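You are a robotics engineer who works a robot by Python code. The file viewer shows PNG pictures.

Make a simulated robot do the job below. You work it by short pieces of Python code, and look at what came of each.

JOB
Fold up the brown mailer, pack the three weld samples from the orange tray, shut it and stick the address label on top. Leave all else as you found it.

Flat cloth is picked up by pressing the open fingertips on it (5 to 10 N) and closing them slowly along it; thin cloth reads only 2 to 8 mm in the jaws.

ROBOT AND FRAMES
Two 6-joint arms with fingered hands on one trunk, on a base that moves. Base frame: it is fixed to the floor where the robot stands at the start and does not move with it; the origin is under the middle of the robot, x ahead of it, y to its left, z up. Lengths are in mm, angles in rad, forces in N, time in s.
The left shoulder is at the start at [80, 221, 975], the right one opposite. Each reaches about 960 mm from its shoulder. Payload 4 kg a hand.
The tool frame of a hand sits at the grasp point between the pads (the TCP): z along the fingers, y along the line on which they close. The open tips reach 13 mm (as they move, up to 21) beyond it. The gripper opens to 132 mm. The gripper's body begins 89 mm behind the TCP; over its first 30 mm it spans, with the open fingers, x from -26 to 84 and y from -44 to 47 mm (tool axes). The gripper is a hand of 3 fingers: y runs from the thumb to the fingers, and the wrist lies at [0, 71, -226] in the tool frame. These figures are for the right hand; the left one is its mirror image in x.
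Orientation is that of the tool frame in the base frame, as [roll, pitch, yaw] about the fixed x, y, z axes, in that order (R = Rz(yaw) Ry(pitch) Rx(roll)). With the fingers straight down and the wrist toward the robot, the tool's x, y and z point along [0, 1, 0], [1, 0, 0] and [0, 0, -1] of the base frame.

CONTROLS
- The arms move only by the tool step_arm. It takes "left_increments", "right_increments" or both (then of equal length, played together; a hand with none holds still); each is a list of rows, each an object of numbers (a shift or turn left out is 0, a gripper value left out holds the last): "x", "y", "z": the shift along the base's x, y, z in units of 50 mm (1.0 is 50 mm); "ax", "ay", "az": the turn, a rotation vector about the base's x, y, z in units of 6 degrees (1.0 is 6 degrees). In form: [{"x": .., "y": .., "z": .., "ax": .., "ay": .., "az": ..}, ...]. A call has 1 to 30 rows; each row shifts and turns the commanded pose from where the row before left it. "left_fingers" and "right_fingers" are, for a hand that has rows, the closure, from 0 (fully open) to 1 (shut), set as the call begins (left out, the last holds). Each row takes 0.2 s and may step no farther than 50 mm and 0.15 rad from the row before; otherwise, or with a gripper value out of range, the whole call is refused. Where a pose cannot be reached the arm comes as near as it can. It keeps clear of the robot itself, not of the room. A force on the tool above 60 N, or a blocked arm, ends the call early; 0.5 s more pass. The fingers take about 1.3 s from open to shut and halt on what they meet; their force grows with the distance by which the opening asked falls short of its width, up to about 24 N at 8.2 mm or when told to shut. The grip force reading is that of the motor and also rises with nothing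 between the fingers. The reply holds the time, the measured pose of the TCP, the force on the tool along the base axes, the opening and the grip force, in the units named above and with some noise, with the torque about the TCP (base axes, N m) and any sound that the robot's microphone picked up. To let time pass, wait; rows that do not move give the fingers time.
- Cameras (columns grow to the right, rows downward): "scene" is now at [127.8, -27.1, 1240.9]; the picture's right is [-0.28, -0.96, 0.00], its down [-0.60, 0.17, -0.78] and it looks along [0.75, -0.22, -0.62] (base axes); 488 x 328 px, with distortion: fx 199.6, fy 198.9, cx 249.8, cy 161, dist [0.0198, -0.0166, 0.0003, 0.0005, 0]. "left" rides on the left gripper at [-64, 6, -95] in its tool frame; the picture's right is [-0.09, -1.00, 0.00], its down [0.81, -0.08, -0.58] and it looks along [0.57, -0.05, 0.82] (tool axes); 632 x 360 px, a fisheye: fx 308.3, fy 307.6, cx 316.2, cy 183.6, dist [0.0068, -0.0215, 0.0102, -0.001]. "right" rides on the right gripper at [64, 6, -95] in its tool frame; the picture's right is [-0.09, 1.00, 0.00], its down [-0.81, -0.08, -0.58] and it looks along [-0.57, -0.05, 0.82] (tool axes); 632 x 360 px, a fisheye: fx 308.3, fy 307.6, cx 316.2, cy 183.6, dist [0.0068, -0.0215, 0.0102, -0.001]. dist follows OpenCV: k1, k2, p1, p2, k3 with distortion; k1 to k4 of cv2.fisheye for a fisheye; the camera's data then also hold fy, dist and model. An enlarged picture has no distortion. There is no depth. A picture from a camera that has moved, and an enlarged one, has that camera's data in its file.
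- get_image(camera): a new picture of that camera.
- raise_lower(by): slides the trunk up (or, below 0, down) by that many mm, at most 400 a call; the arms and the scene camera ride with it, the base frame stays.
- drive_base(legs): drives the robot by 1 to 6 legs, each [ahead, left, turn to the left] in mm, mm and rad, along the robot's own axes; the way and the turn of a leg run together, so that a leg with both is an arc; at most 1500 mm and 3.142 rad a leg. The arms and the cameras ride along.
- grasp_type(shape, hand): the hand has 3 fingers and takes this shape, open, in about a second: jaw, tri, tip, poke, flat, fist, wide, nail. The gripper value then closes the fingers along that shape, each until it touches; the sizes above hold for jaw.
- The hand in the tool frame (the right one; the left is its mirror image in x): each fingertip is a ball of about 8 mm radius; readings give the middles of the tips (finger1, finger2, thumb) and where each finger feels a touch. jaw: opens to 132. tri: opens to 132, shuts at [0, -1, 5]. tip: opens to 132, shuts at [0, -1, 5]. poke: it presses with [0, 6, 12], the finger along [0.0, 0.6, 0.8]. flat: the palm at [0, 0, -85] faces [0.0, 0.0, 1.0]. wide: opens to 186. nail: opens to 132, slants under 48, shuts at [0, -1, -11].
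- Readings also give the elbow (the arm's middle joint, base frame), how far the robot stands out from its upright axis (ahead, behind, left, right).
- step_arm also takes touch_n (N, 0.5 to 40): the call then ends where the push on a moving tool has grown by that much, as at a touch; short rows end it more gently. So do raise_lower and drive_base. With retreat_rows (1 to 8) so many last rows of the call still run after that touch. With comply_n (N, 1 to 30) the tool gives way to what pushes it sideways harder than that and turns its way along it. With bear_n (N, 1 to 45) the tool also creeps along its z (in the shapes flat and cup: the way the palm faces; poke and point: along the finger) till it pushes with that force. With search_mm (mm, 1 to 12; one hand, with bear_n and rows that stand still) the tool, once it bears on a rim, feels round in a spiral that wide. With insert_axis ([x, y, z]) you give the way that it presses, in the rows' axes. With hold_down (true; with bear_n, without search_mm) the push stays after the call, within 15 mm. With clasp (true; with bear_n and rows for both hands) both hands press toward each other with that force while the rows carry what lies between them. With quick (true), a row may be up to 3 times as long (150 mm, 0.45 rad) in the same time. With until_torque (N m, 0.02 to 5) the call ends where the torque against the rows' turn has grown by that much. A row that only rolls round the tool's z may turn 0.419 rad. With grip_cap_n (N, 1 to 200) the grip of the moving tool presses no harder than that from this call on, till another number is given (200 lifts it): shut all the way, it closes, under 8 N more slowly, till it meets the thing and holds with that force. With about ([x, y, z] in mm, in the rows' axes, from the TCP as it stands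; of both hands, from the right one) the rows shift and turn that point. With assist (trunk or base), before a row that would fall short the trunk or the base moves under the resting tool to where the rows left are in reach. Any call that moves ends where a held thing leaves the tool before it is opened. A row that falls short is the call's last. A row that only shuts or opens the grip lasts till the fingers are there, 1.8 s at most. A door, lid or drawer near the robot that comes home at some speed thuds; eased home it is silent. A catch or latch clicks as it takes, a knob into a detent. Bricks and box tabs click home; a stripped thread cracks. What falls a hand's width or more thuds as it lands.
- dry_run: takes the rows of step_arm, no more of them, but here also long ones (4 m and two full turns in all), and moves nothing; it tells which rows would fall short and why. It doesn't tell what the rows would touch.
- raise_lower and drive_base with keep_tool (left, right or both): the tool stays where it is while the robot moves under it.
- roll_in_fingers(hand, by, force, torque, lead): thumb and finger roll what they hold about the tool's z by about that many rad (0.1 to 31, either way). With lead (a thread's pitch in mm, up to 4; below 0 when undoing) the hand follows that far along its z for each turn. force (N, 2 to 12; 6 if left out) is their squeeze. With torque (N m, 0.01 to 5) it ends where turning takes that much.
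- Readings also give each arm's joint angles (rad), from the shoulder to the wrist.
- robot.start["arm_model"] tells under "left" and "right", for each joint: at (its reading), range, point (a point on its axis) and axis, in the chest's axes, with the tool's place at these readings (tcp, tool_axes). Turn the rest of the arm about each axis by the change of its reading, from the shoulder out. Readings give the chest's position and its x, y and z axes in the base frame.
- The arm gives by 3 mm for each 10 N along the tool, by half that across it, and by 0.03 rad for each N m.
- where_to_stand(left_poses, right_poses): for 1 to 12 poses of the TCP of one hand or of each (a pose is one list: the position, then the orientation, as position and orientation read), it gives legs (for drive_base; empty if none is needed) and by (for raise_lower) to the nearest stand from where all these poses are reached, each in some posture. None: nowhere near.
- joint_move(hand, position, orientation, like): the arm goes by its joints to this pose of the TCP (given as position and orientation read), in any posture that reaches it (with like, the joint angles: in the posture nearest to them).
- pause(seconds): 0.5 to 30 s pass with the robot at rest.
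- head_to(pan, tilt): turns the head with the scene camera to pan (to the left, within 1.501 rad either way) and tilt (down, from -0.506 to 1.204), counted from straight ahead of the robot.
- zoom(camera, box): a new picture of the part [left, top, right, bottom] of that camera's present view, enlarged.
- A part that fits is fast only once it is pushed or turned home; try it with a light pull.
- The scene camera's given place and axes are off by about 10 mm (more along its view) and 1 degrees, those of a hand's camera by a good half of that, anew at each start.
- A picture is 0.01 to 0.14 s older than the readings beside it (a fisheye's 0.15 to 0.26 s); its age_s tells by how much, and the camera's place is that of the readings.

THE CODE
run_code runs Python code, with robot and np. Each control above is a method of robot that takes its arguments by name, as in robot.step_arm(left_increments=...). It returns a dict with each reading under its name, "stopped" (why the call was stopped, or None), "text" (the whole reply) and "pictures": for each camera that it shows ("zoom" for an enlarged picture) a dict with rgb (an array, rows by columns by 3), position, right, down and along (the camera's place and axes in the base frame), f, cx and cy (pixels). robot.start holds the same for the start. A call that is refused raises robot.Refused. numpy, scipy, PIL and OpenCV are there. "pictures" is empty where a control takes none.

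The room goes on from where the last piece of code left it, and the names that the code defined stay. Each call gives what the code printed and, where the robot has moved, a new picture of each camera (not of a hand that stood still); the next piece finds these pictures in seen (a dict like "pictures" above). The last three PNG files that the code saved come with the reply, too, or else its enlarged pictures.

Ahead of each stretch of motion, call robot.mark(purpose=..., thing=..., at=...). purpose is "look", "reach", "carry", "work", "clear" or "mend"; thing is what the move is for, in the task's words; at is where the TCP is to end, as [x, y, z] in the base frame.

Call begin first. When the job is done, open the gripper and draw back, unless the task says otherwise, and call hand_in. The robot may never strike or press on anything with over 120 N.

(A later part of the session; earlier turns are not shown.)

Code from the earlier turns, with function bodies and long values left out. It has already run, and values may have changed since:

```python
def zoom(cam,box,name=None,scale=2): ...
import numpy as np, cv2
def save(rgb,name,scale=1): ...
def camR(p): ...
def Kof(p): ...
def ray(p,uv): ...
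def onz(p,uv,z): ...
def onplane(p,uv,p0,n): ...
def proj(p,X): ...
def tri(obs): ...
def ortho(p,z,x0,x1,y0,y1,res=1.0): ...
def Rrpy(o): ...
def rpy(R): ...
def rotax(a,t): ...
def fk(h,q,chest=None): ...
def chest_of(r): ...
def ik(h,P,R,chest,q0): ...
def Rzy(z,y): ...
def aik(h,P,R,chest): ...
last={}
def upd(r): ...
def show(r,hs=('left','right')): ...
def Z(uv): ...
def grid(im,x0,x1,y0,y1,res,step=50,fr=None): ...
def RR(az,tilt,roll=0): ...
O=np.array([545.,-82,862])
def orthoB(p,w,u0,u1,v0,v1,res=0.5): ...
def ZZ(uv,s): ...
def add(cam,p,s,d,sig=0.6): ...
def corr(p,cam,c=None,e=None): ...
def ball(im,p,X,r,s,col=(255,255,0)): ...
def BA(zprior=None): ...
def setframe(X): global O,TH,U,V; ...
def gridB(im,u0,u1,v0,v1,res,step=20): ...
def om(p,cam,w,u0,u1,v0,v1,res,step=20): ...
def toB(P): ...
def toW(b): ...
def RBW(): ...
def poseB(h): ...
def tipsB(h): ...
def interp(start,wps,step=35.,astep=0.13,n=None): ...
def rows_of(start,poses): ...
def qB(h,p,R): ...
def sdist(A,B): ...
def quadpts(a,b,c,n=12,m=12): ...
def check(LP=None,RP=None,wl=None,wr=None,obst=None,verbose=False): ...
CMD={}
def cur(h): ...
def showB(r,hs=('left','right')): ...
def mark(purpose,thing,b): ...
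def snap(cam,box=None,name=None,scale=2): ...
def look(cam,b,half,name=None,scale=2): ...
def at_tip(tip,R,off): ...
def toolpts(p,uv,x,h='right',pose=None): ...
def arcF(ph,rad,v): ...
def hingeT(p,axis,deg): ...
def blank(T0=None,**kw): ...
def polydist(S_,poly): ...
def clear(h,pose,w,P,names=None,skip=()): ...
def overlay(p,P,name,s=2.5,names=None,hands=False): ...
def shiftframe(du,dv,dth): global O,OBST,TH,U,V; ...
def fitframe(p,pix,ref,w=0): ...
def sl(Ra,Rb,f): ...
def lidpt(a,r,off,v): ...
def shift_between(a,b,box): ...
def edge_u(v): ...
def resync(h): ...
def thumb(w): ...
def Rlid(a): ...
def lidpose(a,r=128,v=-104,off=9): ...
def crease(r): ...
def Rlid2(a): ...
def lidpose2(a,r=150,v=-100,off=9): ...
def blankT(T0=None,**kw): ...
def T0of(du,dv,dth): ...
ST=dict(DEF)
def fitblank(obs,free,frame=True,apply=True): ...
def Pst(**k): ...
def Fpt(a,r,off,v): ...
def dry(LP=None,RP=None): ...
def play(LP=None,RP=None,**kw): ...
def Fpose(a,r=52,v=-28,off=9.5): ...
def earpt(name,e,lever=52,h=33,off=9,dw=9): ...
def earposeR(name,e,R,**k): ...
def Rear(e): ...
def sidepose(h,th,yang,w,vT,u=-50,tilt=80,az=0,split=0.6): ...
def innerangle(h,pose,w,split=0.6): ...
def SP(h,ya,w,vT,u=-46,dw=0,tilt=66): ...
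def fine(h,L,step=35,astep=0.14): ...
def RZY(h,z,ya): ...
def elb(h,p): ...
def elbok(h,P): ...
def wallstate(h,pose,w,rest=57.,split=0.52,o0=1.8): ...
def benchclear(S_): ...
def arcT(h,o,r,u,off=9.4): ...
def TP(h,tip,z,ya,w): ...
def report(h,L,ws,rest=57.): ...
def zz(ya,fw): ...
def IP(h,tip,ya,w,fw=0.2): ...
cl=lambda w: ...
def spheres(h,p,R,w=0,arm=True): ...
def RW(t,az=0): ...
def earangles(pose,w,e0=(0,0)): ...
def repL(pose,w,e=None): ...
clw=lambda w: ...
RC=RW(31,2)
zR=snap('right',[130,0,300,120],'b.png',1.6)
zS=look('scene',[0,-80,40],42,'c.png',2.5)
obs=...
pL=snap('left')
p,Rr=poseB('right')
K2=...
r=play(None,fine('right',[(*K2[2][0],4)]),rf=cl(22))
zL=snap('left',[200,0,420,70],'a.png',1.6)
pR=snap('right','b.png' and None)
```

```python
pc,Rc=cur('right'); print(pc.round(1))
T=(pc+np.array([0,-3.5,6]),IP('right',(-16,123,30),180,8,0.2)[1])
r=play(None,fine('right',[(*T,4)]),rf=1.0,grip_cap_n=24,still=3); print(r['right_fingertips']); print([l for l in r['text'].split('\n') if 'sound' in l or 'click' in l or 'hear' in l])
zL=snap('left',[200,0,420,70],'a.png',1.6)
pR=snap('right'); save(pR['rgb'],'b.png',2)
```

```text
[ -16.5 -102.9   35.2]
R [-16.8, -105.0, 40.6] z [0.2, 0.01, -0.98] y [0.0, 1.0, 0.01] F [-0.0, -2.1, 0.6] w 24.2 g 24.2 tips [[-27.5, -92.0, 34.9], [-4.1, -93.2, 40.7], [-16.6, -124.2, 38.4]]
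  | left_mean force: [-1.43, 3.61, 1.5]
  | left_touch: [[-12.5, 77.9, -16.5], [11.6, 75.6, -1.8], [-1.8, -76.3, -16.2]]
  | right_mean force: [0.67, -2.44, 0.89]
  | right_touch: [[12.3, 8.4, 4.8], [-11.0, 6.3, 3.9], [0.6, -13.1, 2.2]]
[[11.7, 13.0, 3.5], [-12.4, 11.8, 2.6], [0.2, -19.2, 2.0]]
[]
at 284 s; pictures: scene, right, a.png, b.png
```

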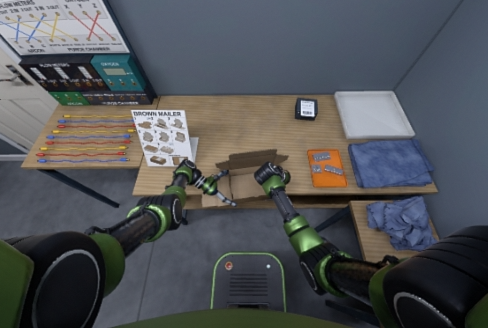

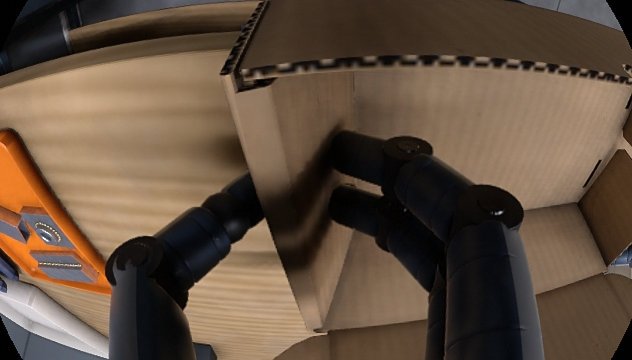

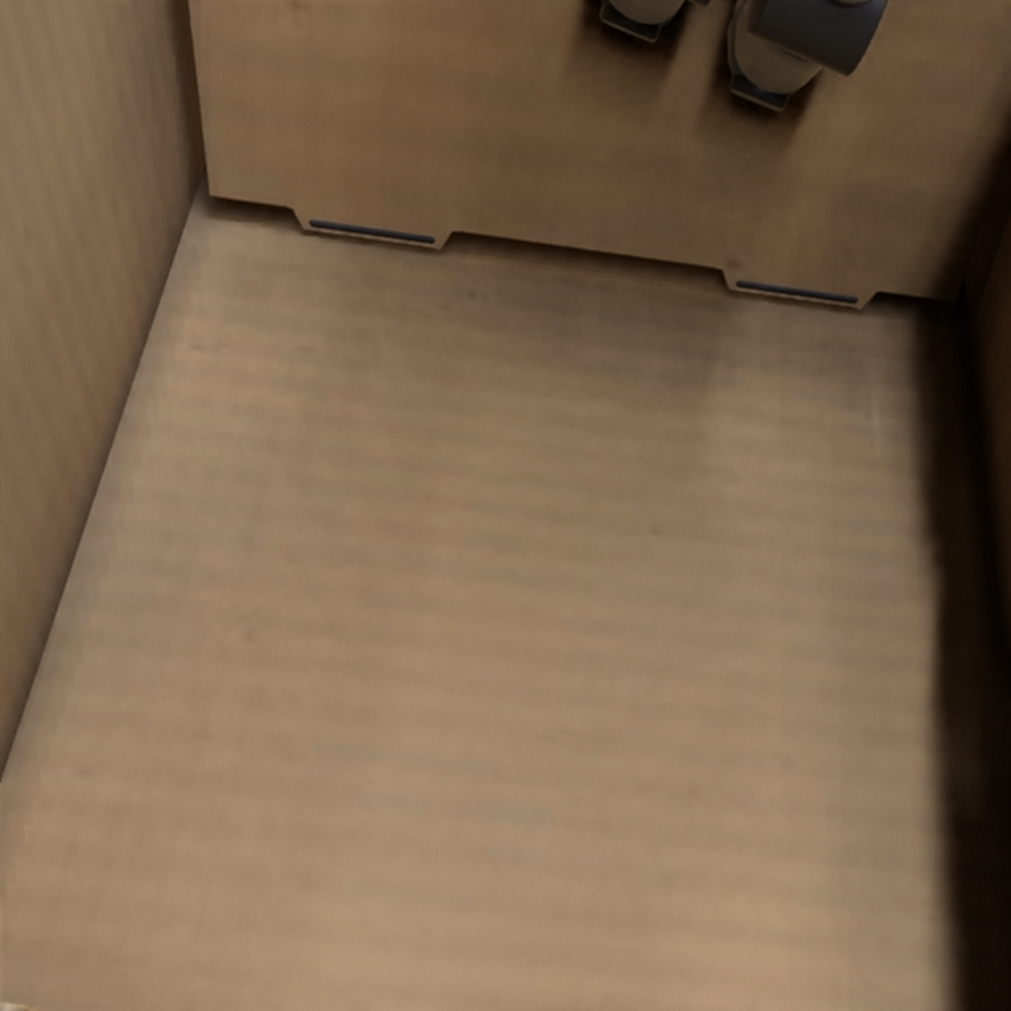

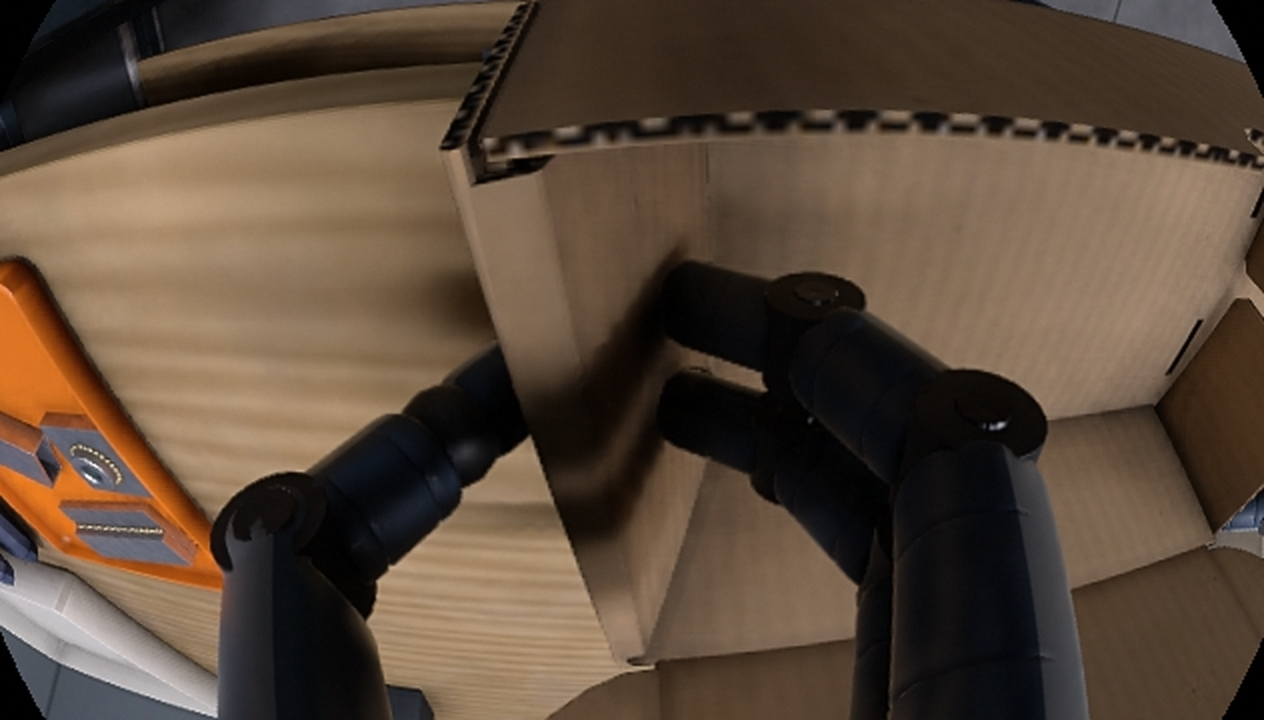

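```python
zR=snap('right',[205,40,305,120],'b.png',1.6)
zS=look('scene',[-40,-105,40],25,'c.png',2.5)
print(zR['position'], toB(zR['position']))
```

```text
[ 324.82706942 -262.77799357  973.58030084] [ -99.48030448 -101.43290858  120.40335635]
at 284 s; pictures: b.png, c.png
```

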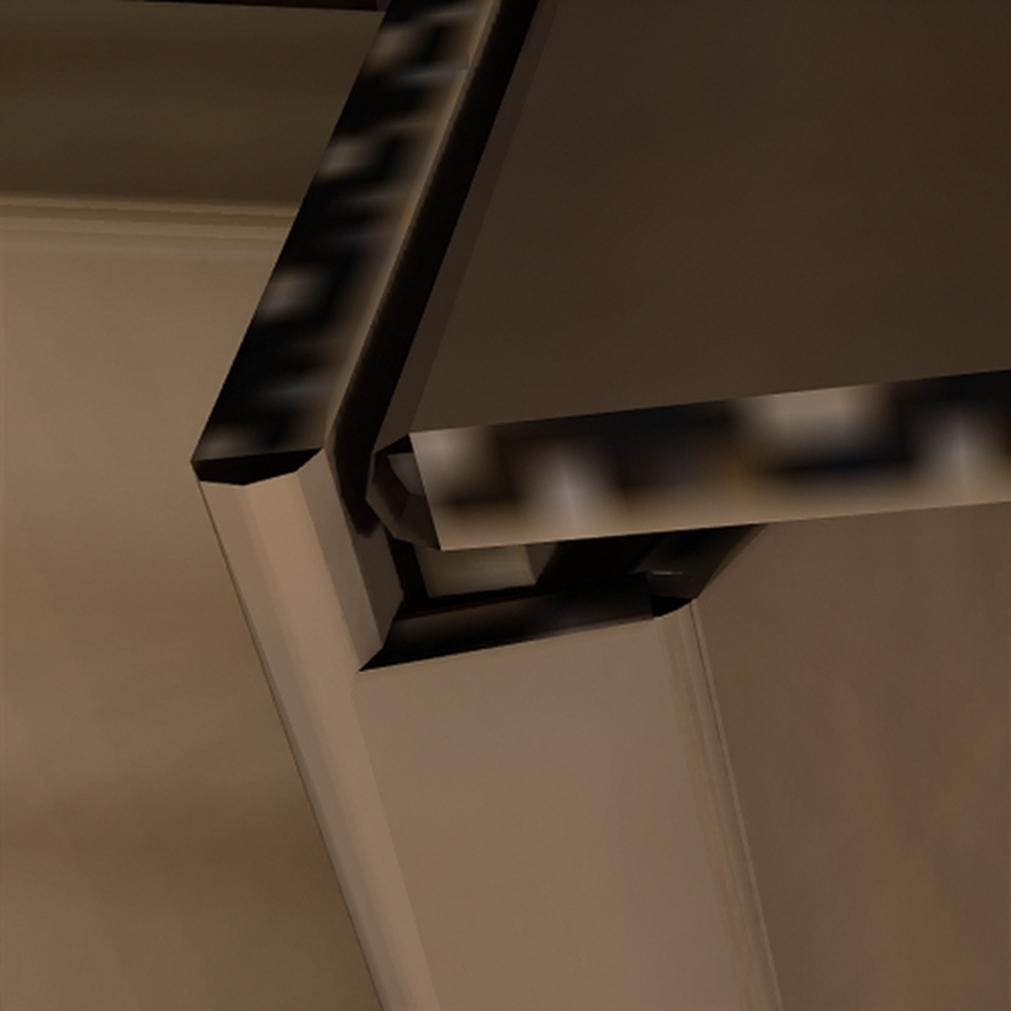

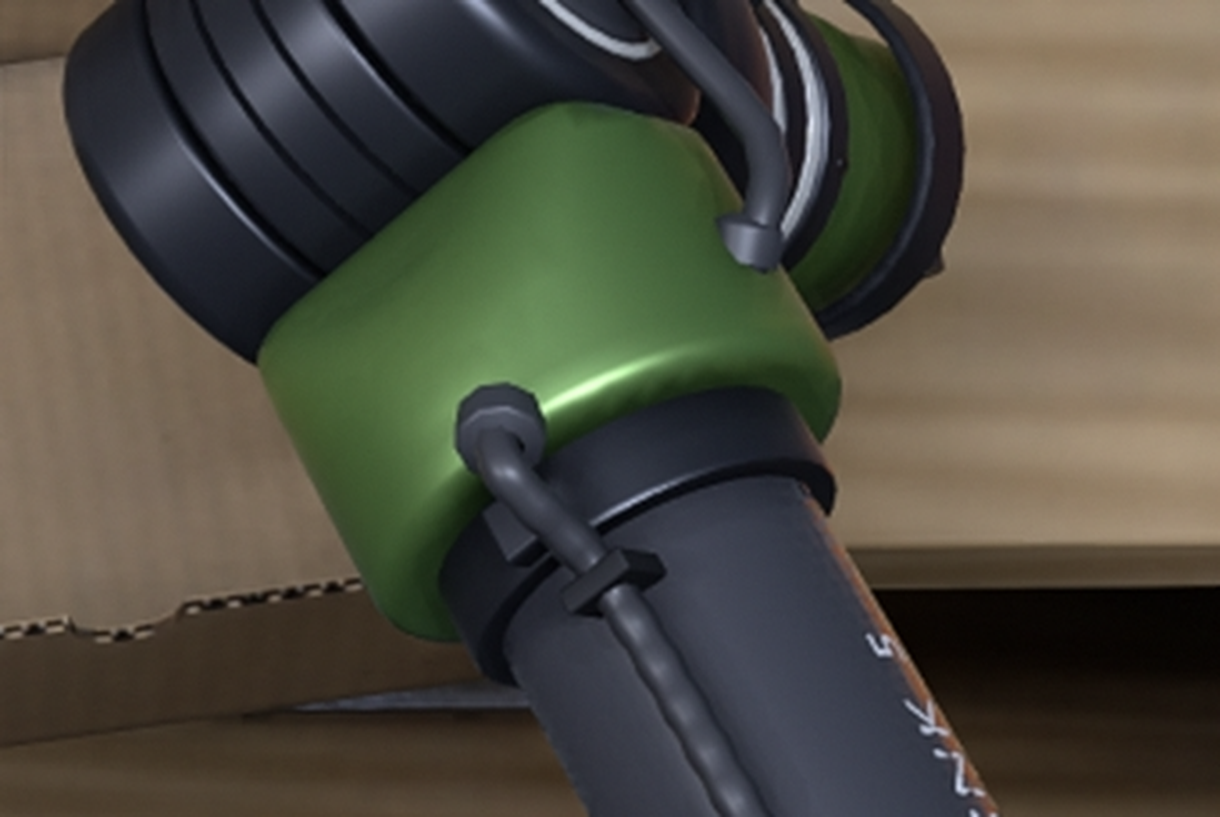

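```python
K3=[(IP('right',(-16,124.2,31),197,31,0.15),31),(IP('right',(-16,124.2,27),190,14,0.15),14),(IP('right',(-16,124.2,24),178,10,0.15),10)]
report('right',[k for k,_ in K3],[w for _,w in K3],rest=85)
resync('right')
RP=fine('right',[(*K3[0][0],4)]); assert dry(None,RP)
r=play(None,RP,rf=cl(32)); print(r['right_fingertips'])
zL=snap('left',[200,0,420,70],'a.png',1.6)
pR=snap('right'); save(pR['rgb'],'b.png',2)
```

```text
0 o 92 th 159 T [-16.0, -122.0, 32.0] f [-28.0, -80.0, 15.0] [-4.0, -78.0, 19.0] bench 9 min eFR 1.8 hand 70 obst 168 mg 0.36 [132.0, -191.0, -364.0]
1 o 91 th 174 T [-16.0, -122.0, 28.0] f [-28.0, -95.0, 20.0] [-4.0, -94.0, 24.0] bench 13 min eFR 3.0 hand 104 obst 159 mg 0.43 [117.0, -204.0, -368.0]
2 o 91 th 178 T [-16.0, -122.0, 25.0] f [-28.0, -98.0, 23.0] [-4.0, -98.0, 27.0] bench 16 min eFR 3.2 hand 153 obst 145 mg 0.52 [100.0, -217.0, -372.0]
R [-16.4, -99.1, 29.0] z [0.15, -0.28, -0.95] y [0.0, 0.96, -0.29] F [-0.3, -4.8, 4.3] w 33.9 g 0.1 tips [[-27.6, -83.0, 19.4], [-4.4, -84.6, 23.6], [-15.3, -126.4, 33.8]]
  | left_touch: [[-12.8, 78.3, -14.7], [11.2, 76.3, -1.7], [-1.3, -76.0, -16.2]]
  | right_touch: [[14.8, 15.0, 9.9], [-8.3, 11.2, 9.2], [0.3, -20.0, 1.3]]
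[[11.8, 18.2, 2.8], [-11.7, 15.4, 2.8], [-0.6, -27.5, 3.4]]
at 286 s; pictures: scene, right, a.png, b.png
```

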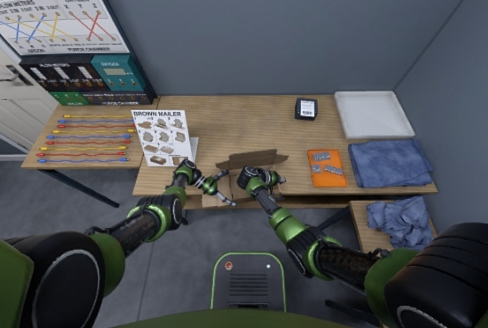

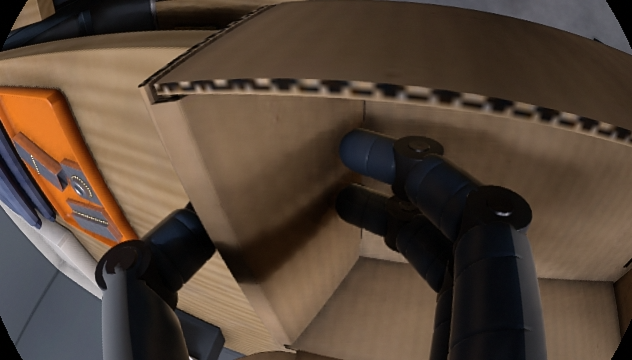

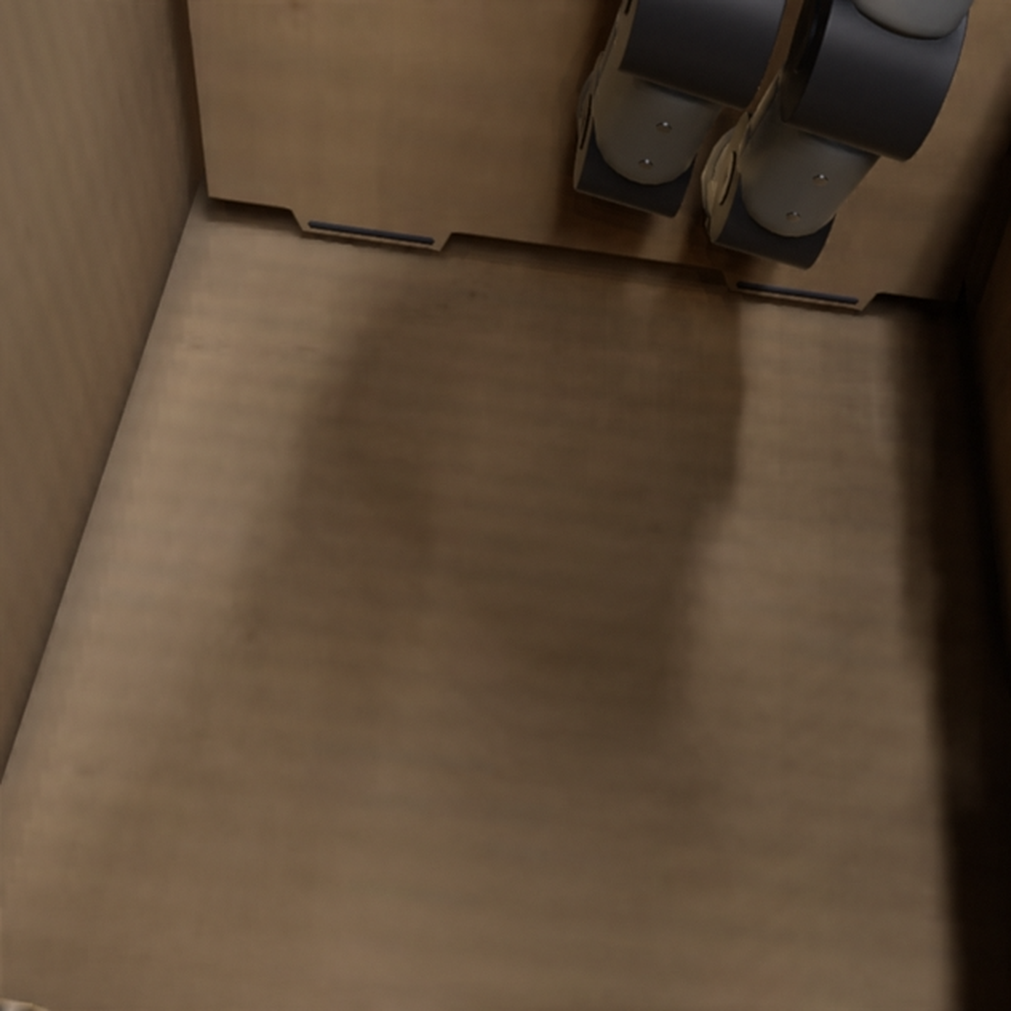

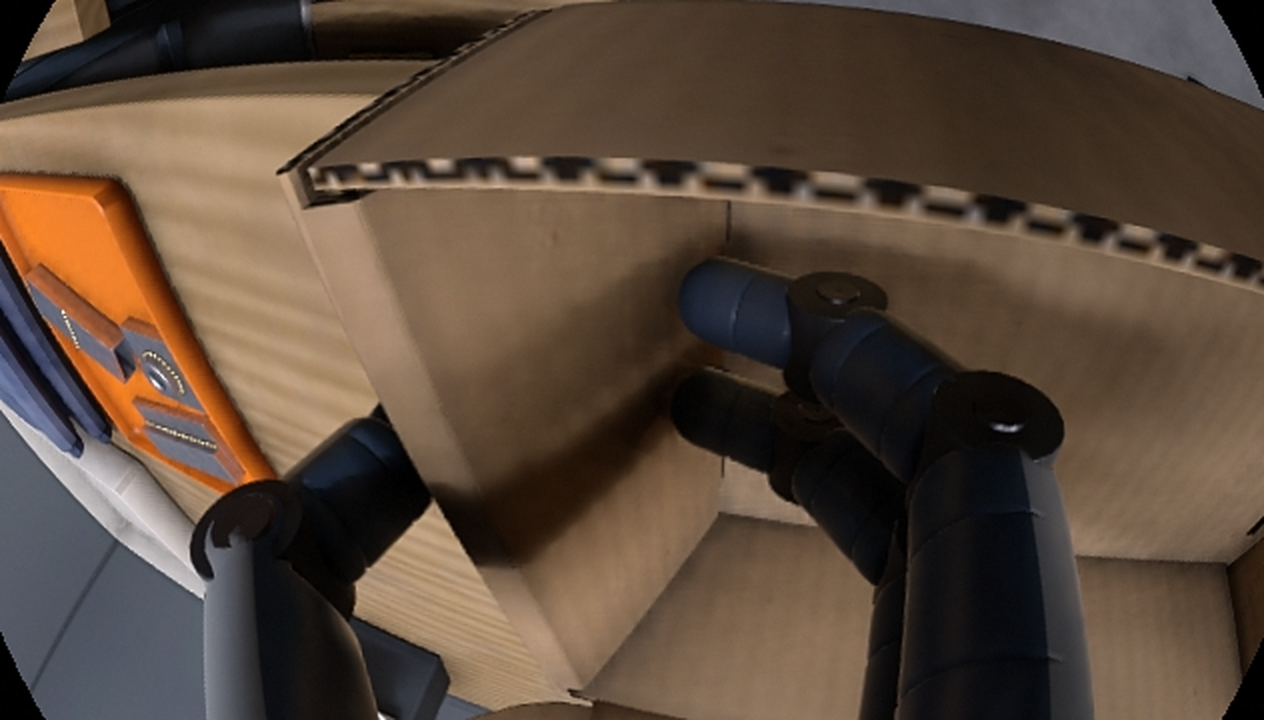

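```python
Ta=IP('right',(-16,124.5,32),191,24,0.15); Tb=IP('right',(-16,124.5,32),181,14,0.15)
r=play(None,fine('right',[(*Ta,3),(*Tb,4)]),rf=1.0,still=2); print(r['right_fingertips'])
zL=snap('left',[200,0,420,70],'a.png',1.6)
pR=snap('right'); save(pR['rgb'],'b.png',2)
```

```text
R [-14.7, -107.6, 35.9] z [0.16, -0.01, -0.99] y [0.0, 1.0, -0.01] F [-0.7, -2.4, -1.9] w 24.6 g 24.0 tips [[-26.5, -93.7, 30.7], [-2.6, -94.6, 34.0], [-14.0, -128.1, 34.7]]
  | left_mean force: [-0.39, 3.26, 2.4]
  | left_touch: [[-11.6, 74.0, -15.5], [10.4, 73.8, -1.3], [-1.4, -75.4, -15.4]]
  | right_mean force: [0.22, -2.22, -0.72]
  | right_touch: [[11.9, 8.0, 4.8], [-11.4, 7.3, 5.8], [-0.5, -14.8, 0.9]]
[[12.5, 13.9, 3.1], [-11.6, 13.1, 3.6], [-0.5, -20.5, 1.6]]
at 288 s; pictures: scene, right, a.png, b.png
```

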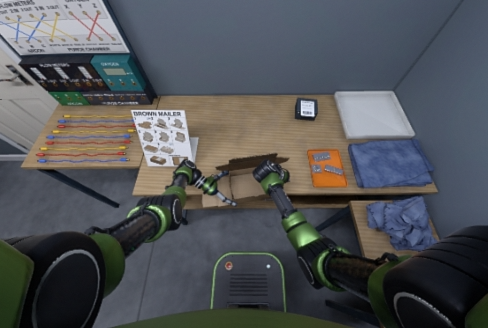

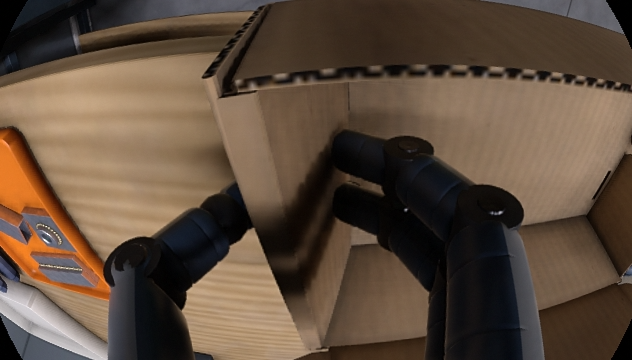

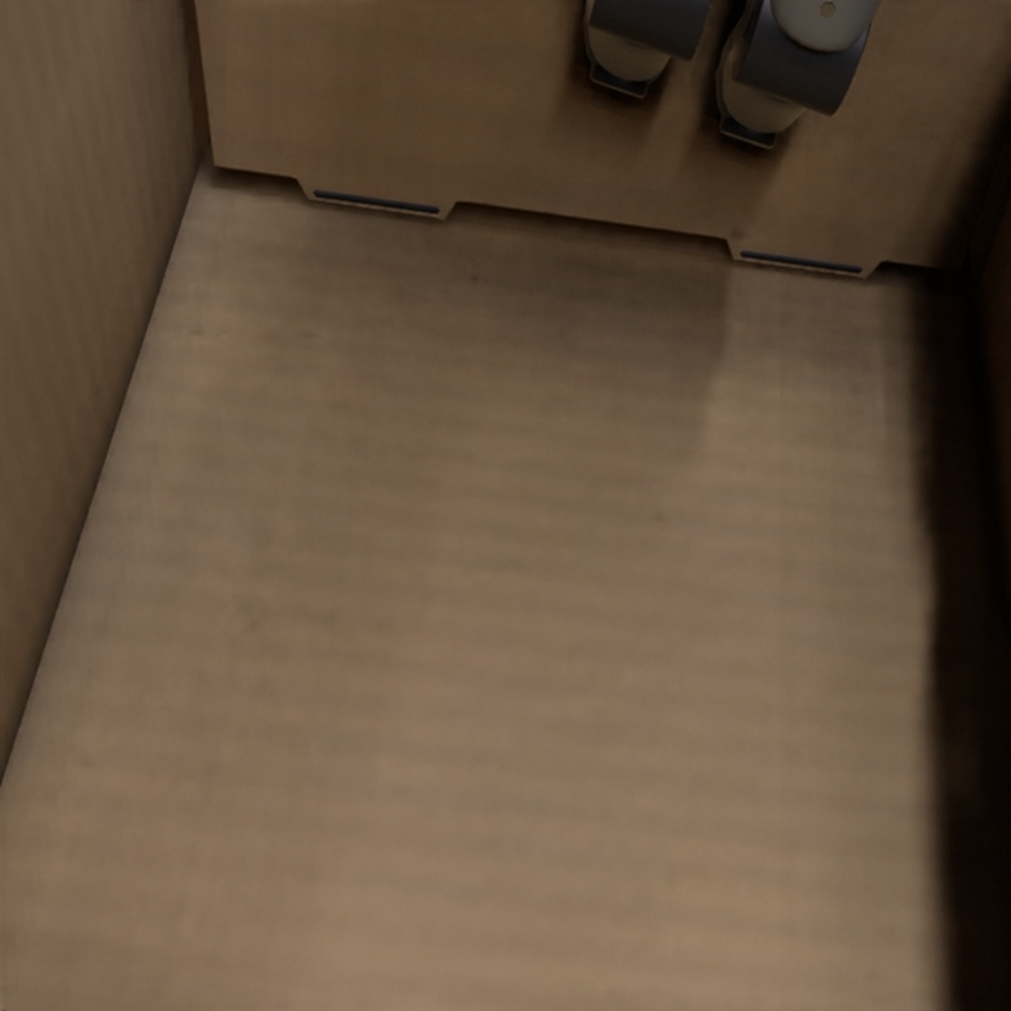

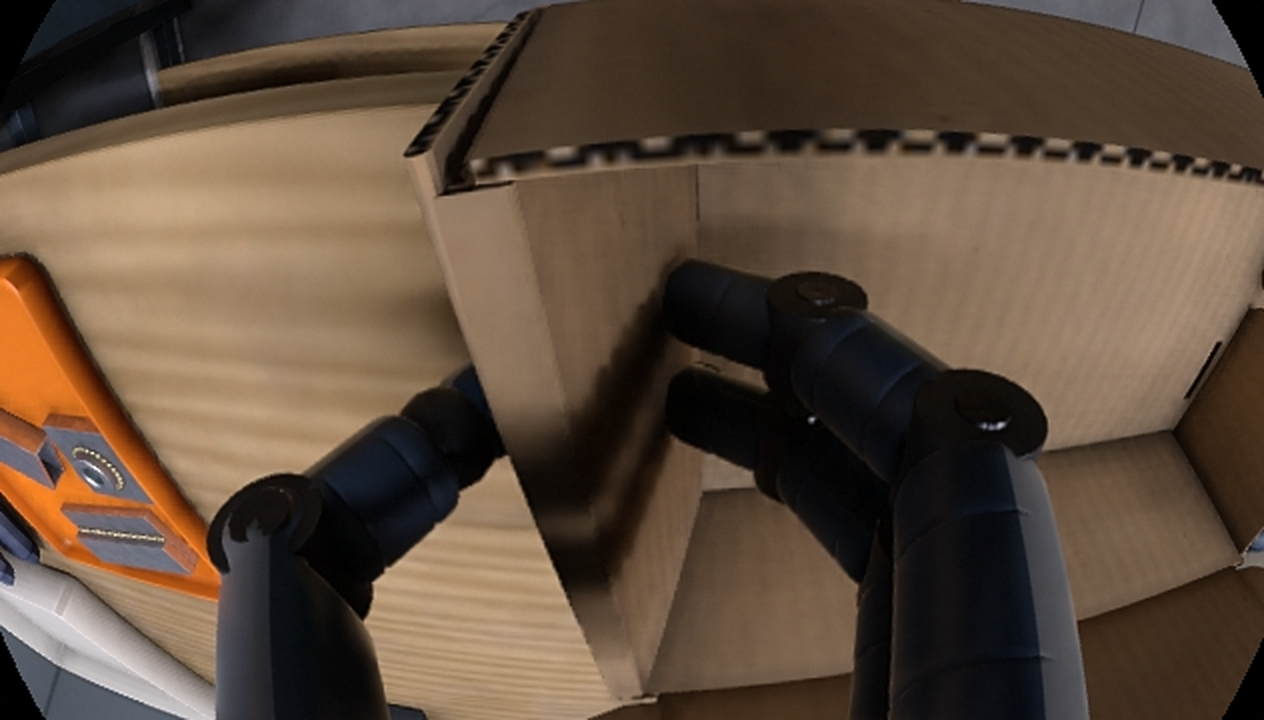

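```python
resync('right')
Tc=IP('right',(-16,125.5,28),200,30,0.1)
report('right',[Tc],[30],rest=85)
RP=fine('right',[(*Tc,4)]); assert dry(None,RP)
r=play(None,RP,rf=cl(33)); print(r['right_fingertips'])
Td=IP('right',(-16,125.5,27.5),200,20,0.1)
r=play(None,fine('right',[(*Td,5)]),rf=1.0,grip_cap_n=200,still=3); print(r['right_fingertips'])
zL=snap('left',[200,0,420,70],'a.png',1.6)
pR=snap('right'); save(pR['rgb'],'b.png',2)
```

```text
0 o 92 th 163 T [-16.0, -124.0, 28.0] f [-28.0, -82.0, 11.0] [-4.0, -82.0, 13.0] bench 4 min eFR 2.0 hand 54 obst 167 mg 0.33 [151.0, -182.0, -357.0]
R [-13.8, -100.2, 25.0] z [0.1, -0.33, -0.94] y [0.0, 0.94, -0.34] F [-0.2, -5.0, 2.7] w 34.8 g 0.1 tips [[-25.2, -84.2, 13.5], [-0.7, -84.8, 16.7], [-13.2, -126.4, 32.4]]
  | left_touch: [[-11.7, 73.3, -14.8], [11.3, 73.8, -0.8], [-1.1, -75.4, -15.3]]
  | right_touch: [[13.0, 15.3, 10.3], -, [0.8, -22.2, -0.3]]
[[11.9, 19.0, 4.3], [-12.8, 17.4, 4.0], [-0.5, -27.1, 1.9]]
R [-15.4, -107.7, 24.7] z [0.1, -0.33, -0.94] y [0.0, 0.94, -0.33] F [0.5, -5.5, -0.1] w 21.7 g 23.9 tips [[-27.9, -99.9, 17.3], [-3.9, -99.2, 19.6], [-15.6, -126.5, 29.1]]
  | left_mean force: [-0.97, 4.24, 2.55]
  | left_touch: [[-12.2, 72.8, -15.2], [11.1, 73.8, -1.3], [-0.9, -76.4, -15.7]]
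  | right_mean force: [1.21, -5.3, 0.65]
  | right_touch: [[13.0, 5.9, 8.0], [-10.3, 4.9, 8.1], [0.2, -14.1, 0.0]]
[[12.9, 9.8, 3.2], [-11.2, 9.7, 3.2], [0.4, -19.2, 2.1]]
at 291 s; pictures: scene, right, a.png, b.png
```

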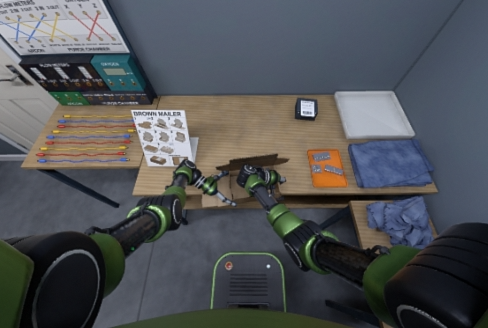

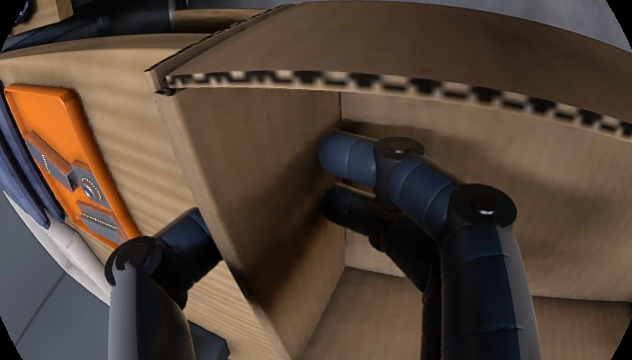

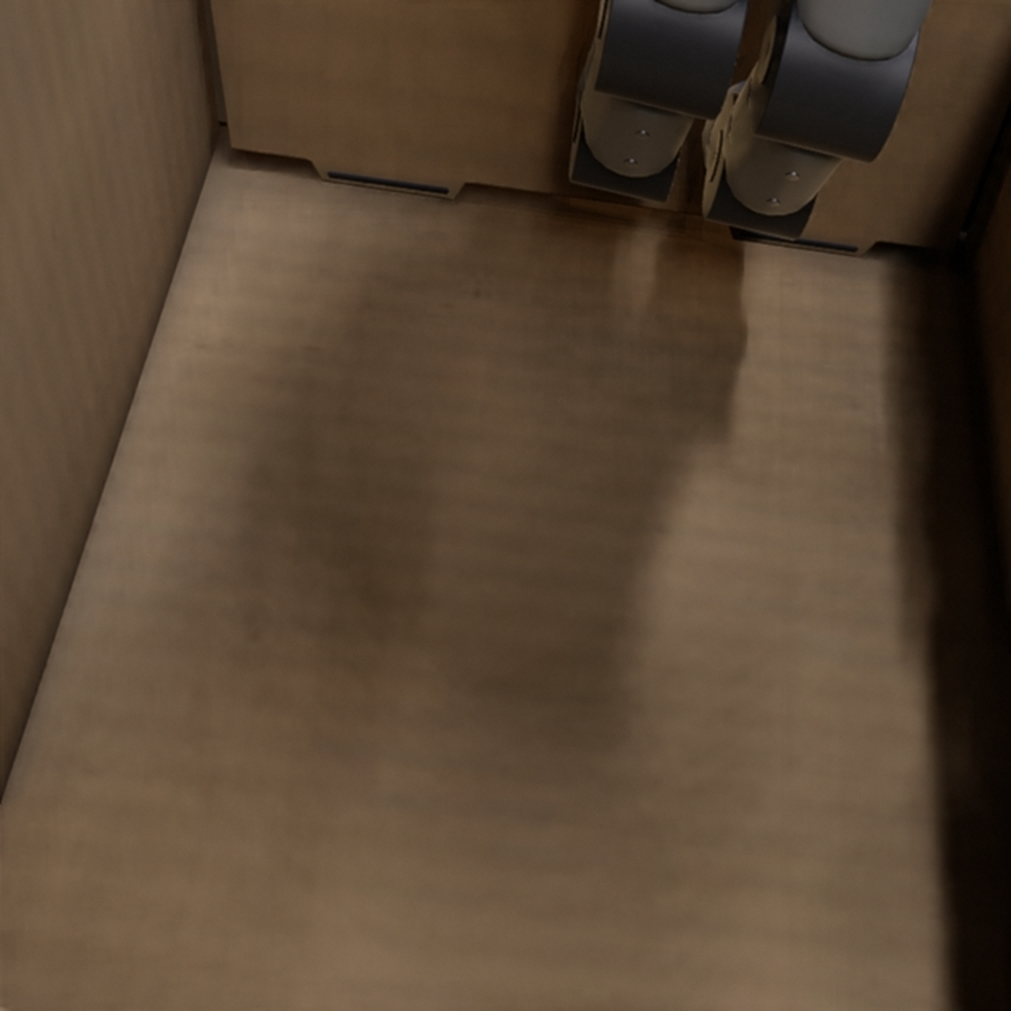

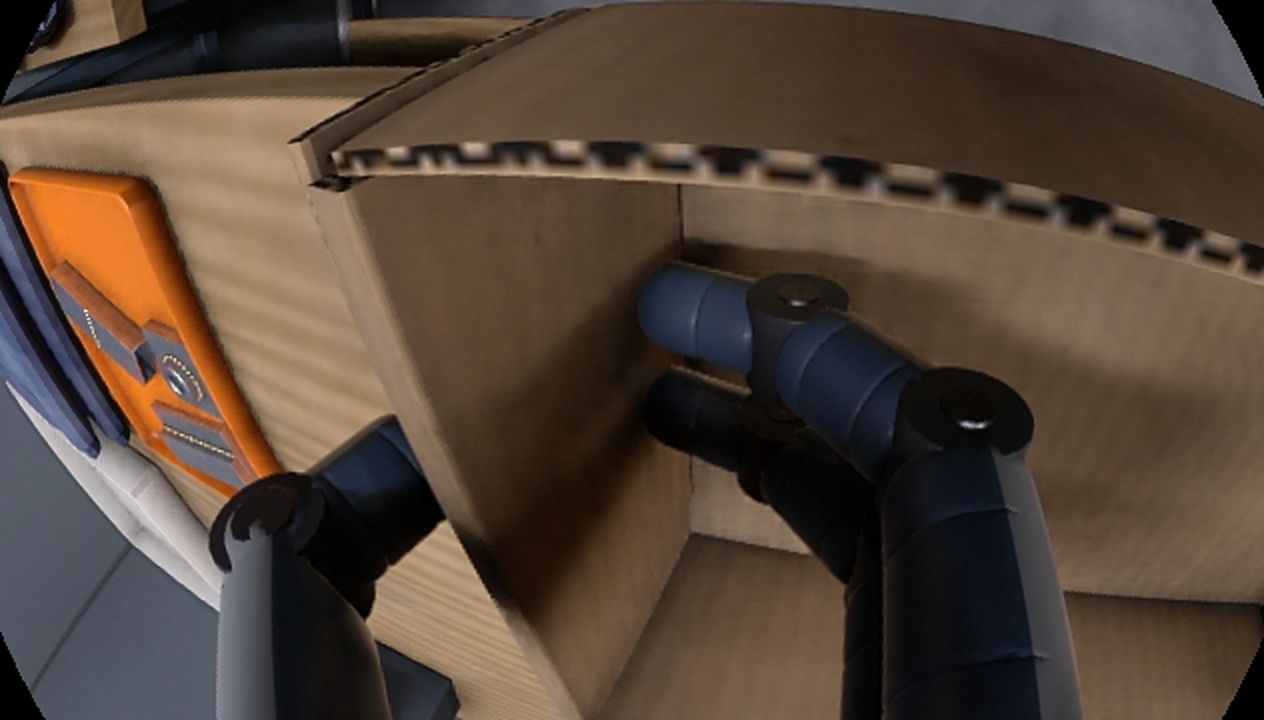

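```python
Te=IP('right',(-16,125.5,26.5),190,16,0.1)
r=play(None,fine('right',[(*Te,4)]),still=3); print(r['right_fingertips'])
zL=snap('left',[200,0,420,70],'a.png',1.6)
pR=snap('right'); save(pR['rgb'],'b.png',2)
```

```text
R [-13.9, -108.5, 28.1] z [0.1, -0.17, -0.98] y [0.01, 0.99, -0.17] F [-0.5, -2.7, 0.0] w 18.7 g 23.7 tips [[-25.2, -100.6, 21.9], [-1.5, -100.7, 24.2], [-14.1, -125.9, 30.0]]
  | left_mean force: [-1.35, 4.54, 2.87]
  | left_touch: [[-11.6, 72.9, -15.1], [11.0, 74.1, -1.0], [-1.3, -75.6, -15.1]]
  | right_mean force: [0.82, -4.17, -0.37]
  | right_touch: [[12.1, 4.4, 5.3], [-10.6, 3.0, 4.7], [-0.3, -12.1, 0.8]]
[[11.8, 8.8, 3.6], [-12.0, 8.5, 3.8], [0.2, -17.4, 1.1]]
at 293 s; pictures: scene, right, a.png, b.png
```

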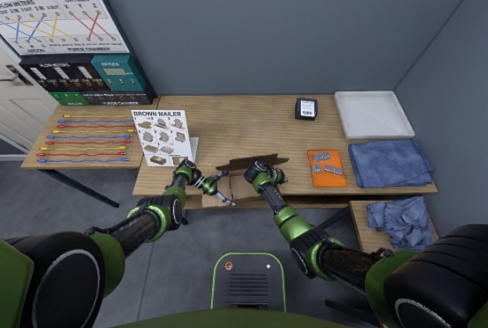

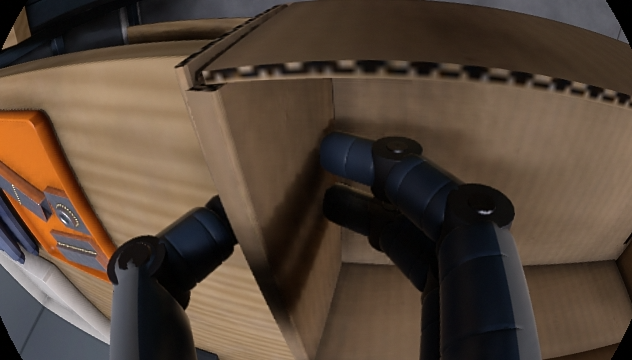

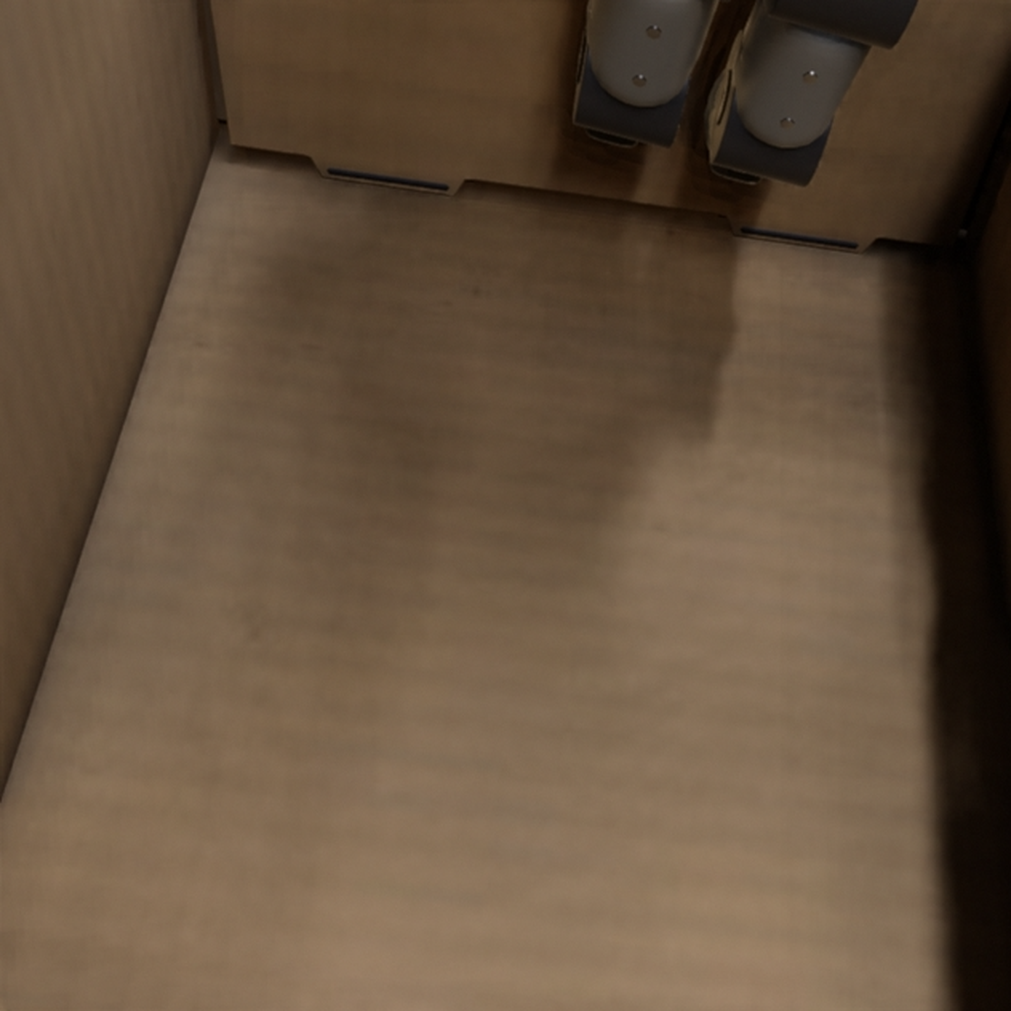

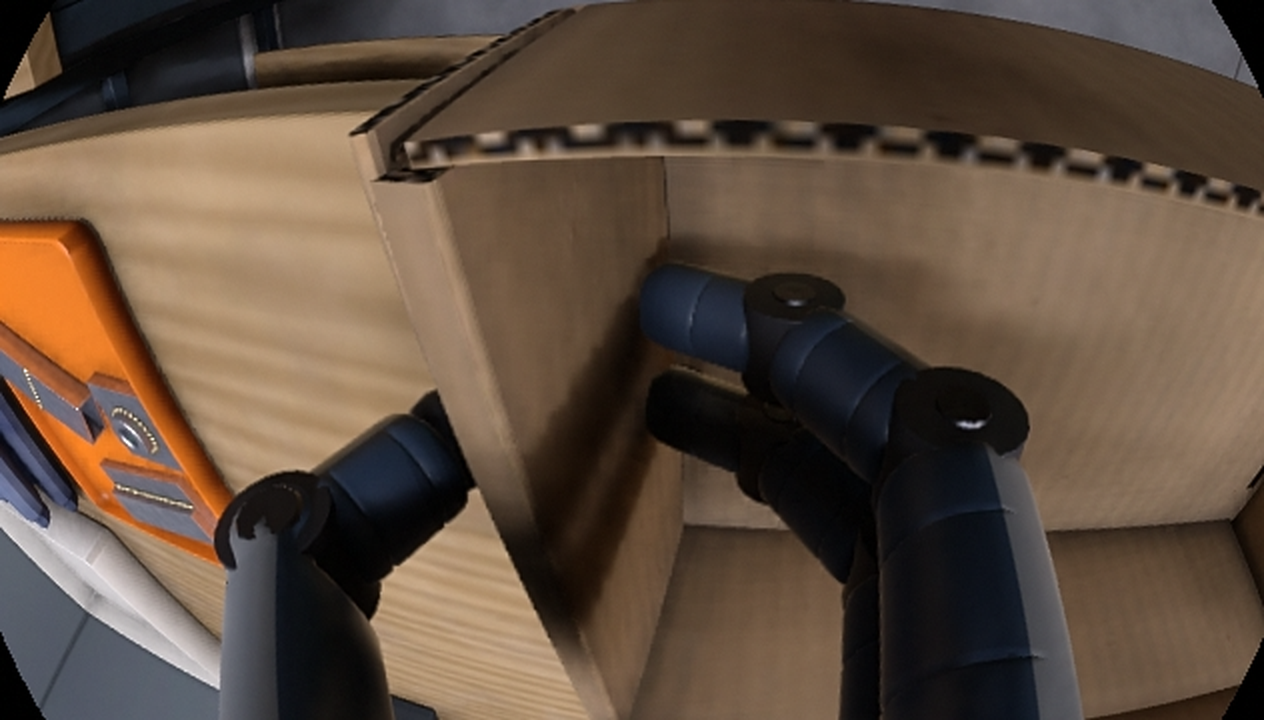

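```python
def fl(p,px,s,w=0): return toB(onz(p,ZZ(px,s),O[2]+w)).round(1)
print('now: spot, tabs, corners',fl(zL,[(475,290),(323,177),(453,194),(736,235),(863,251),(218,122),(962,234)],1.6).tolist())
print('slots earlier (same cam approx)',fl(zL,[(470,292),(310,158),(469,182),(715,221),(869,243),(214,121),(966,234)],1.6).tolist())
z2=snap('left',[250,0,300,12],'a.png',1.6)
zR=snap('right',[160,45,250,115],'b.png',1.6)
z3=snap('left',[395,0,440,25],'c.png',1.6)
```

```text
now: spot, tabs, corners [[21.0, -74.7, 0.0], [52.5, -102.0, 0.0], [28.0, -102.5, 0.0], [-26.4, -102.3, 0.0], [-51.2, -103.0, 0.0], [74.5, -114.7, 0.0], [-71.4, -113.2, 0.0]]
slots earlier (same cam approx) [[21.8, -74.0, 0.0], [55.8, -107.4, 0.0], [25.4, -107.0, 0.0], [-22.3, -105.9, 0.0], [-52.5, -105.9, 0.0], [75.3, -114.9, 0.0], [-72.3, -113.4, 0.0]]
at 293 s; pictures: a.png, b.png, c.png
```

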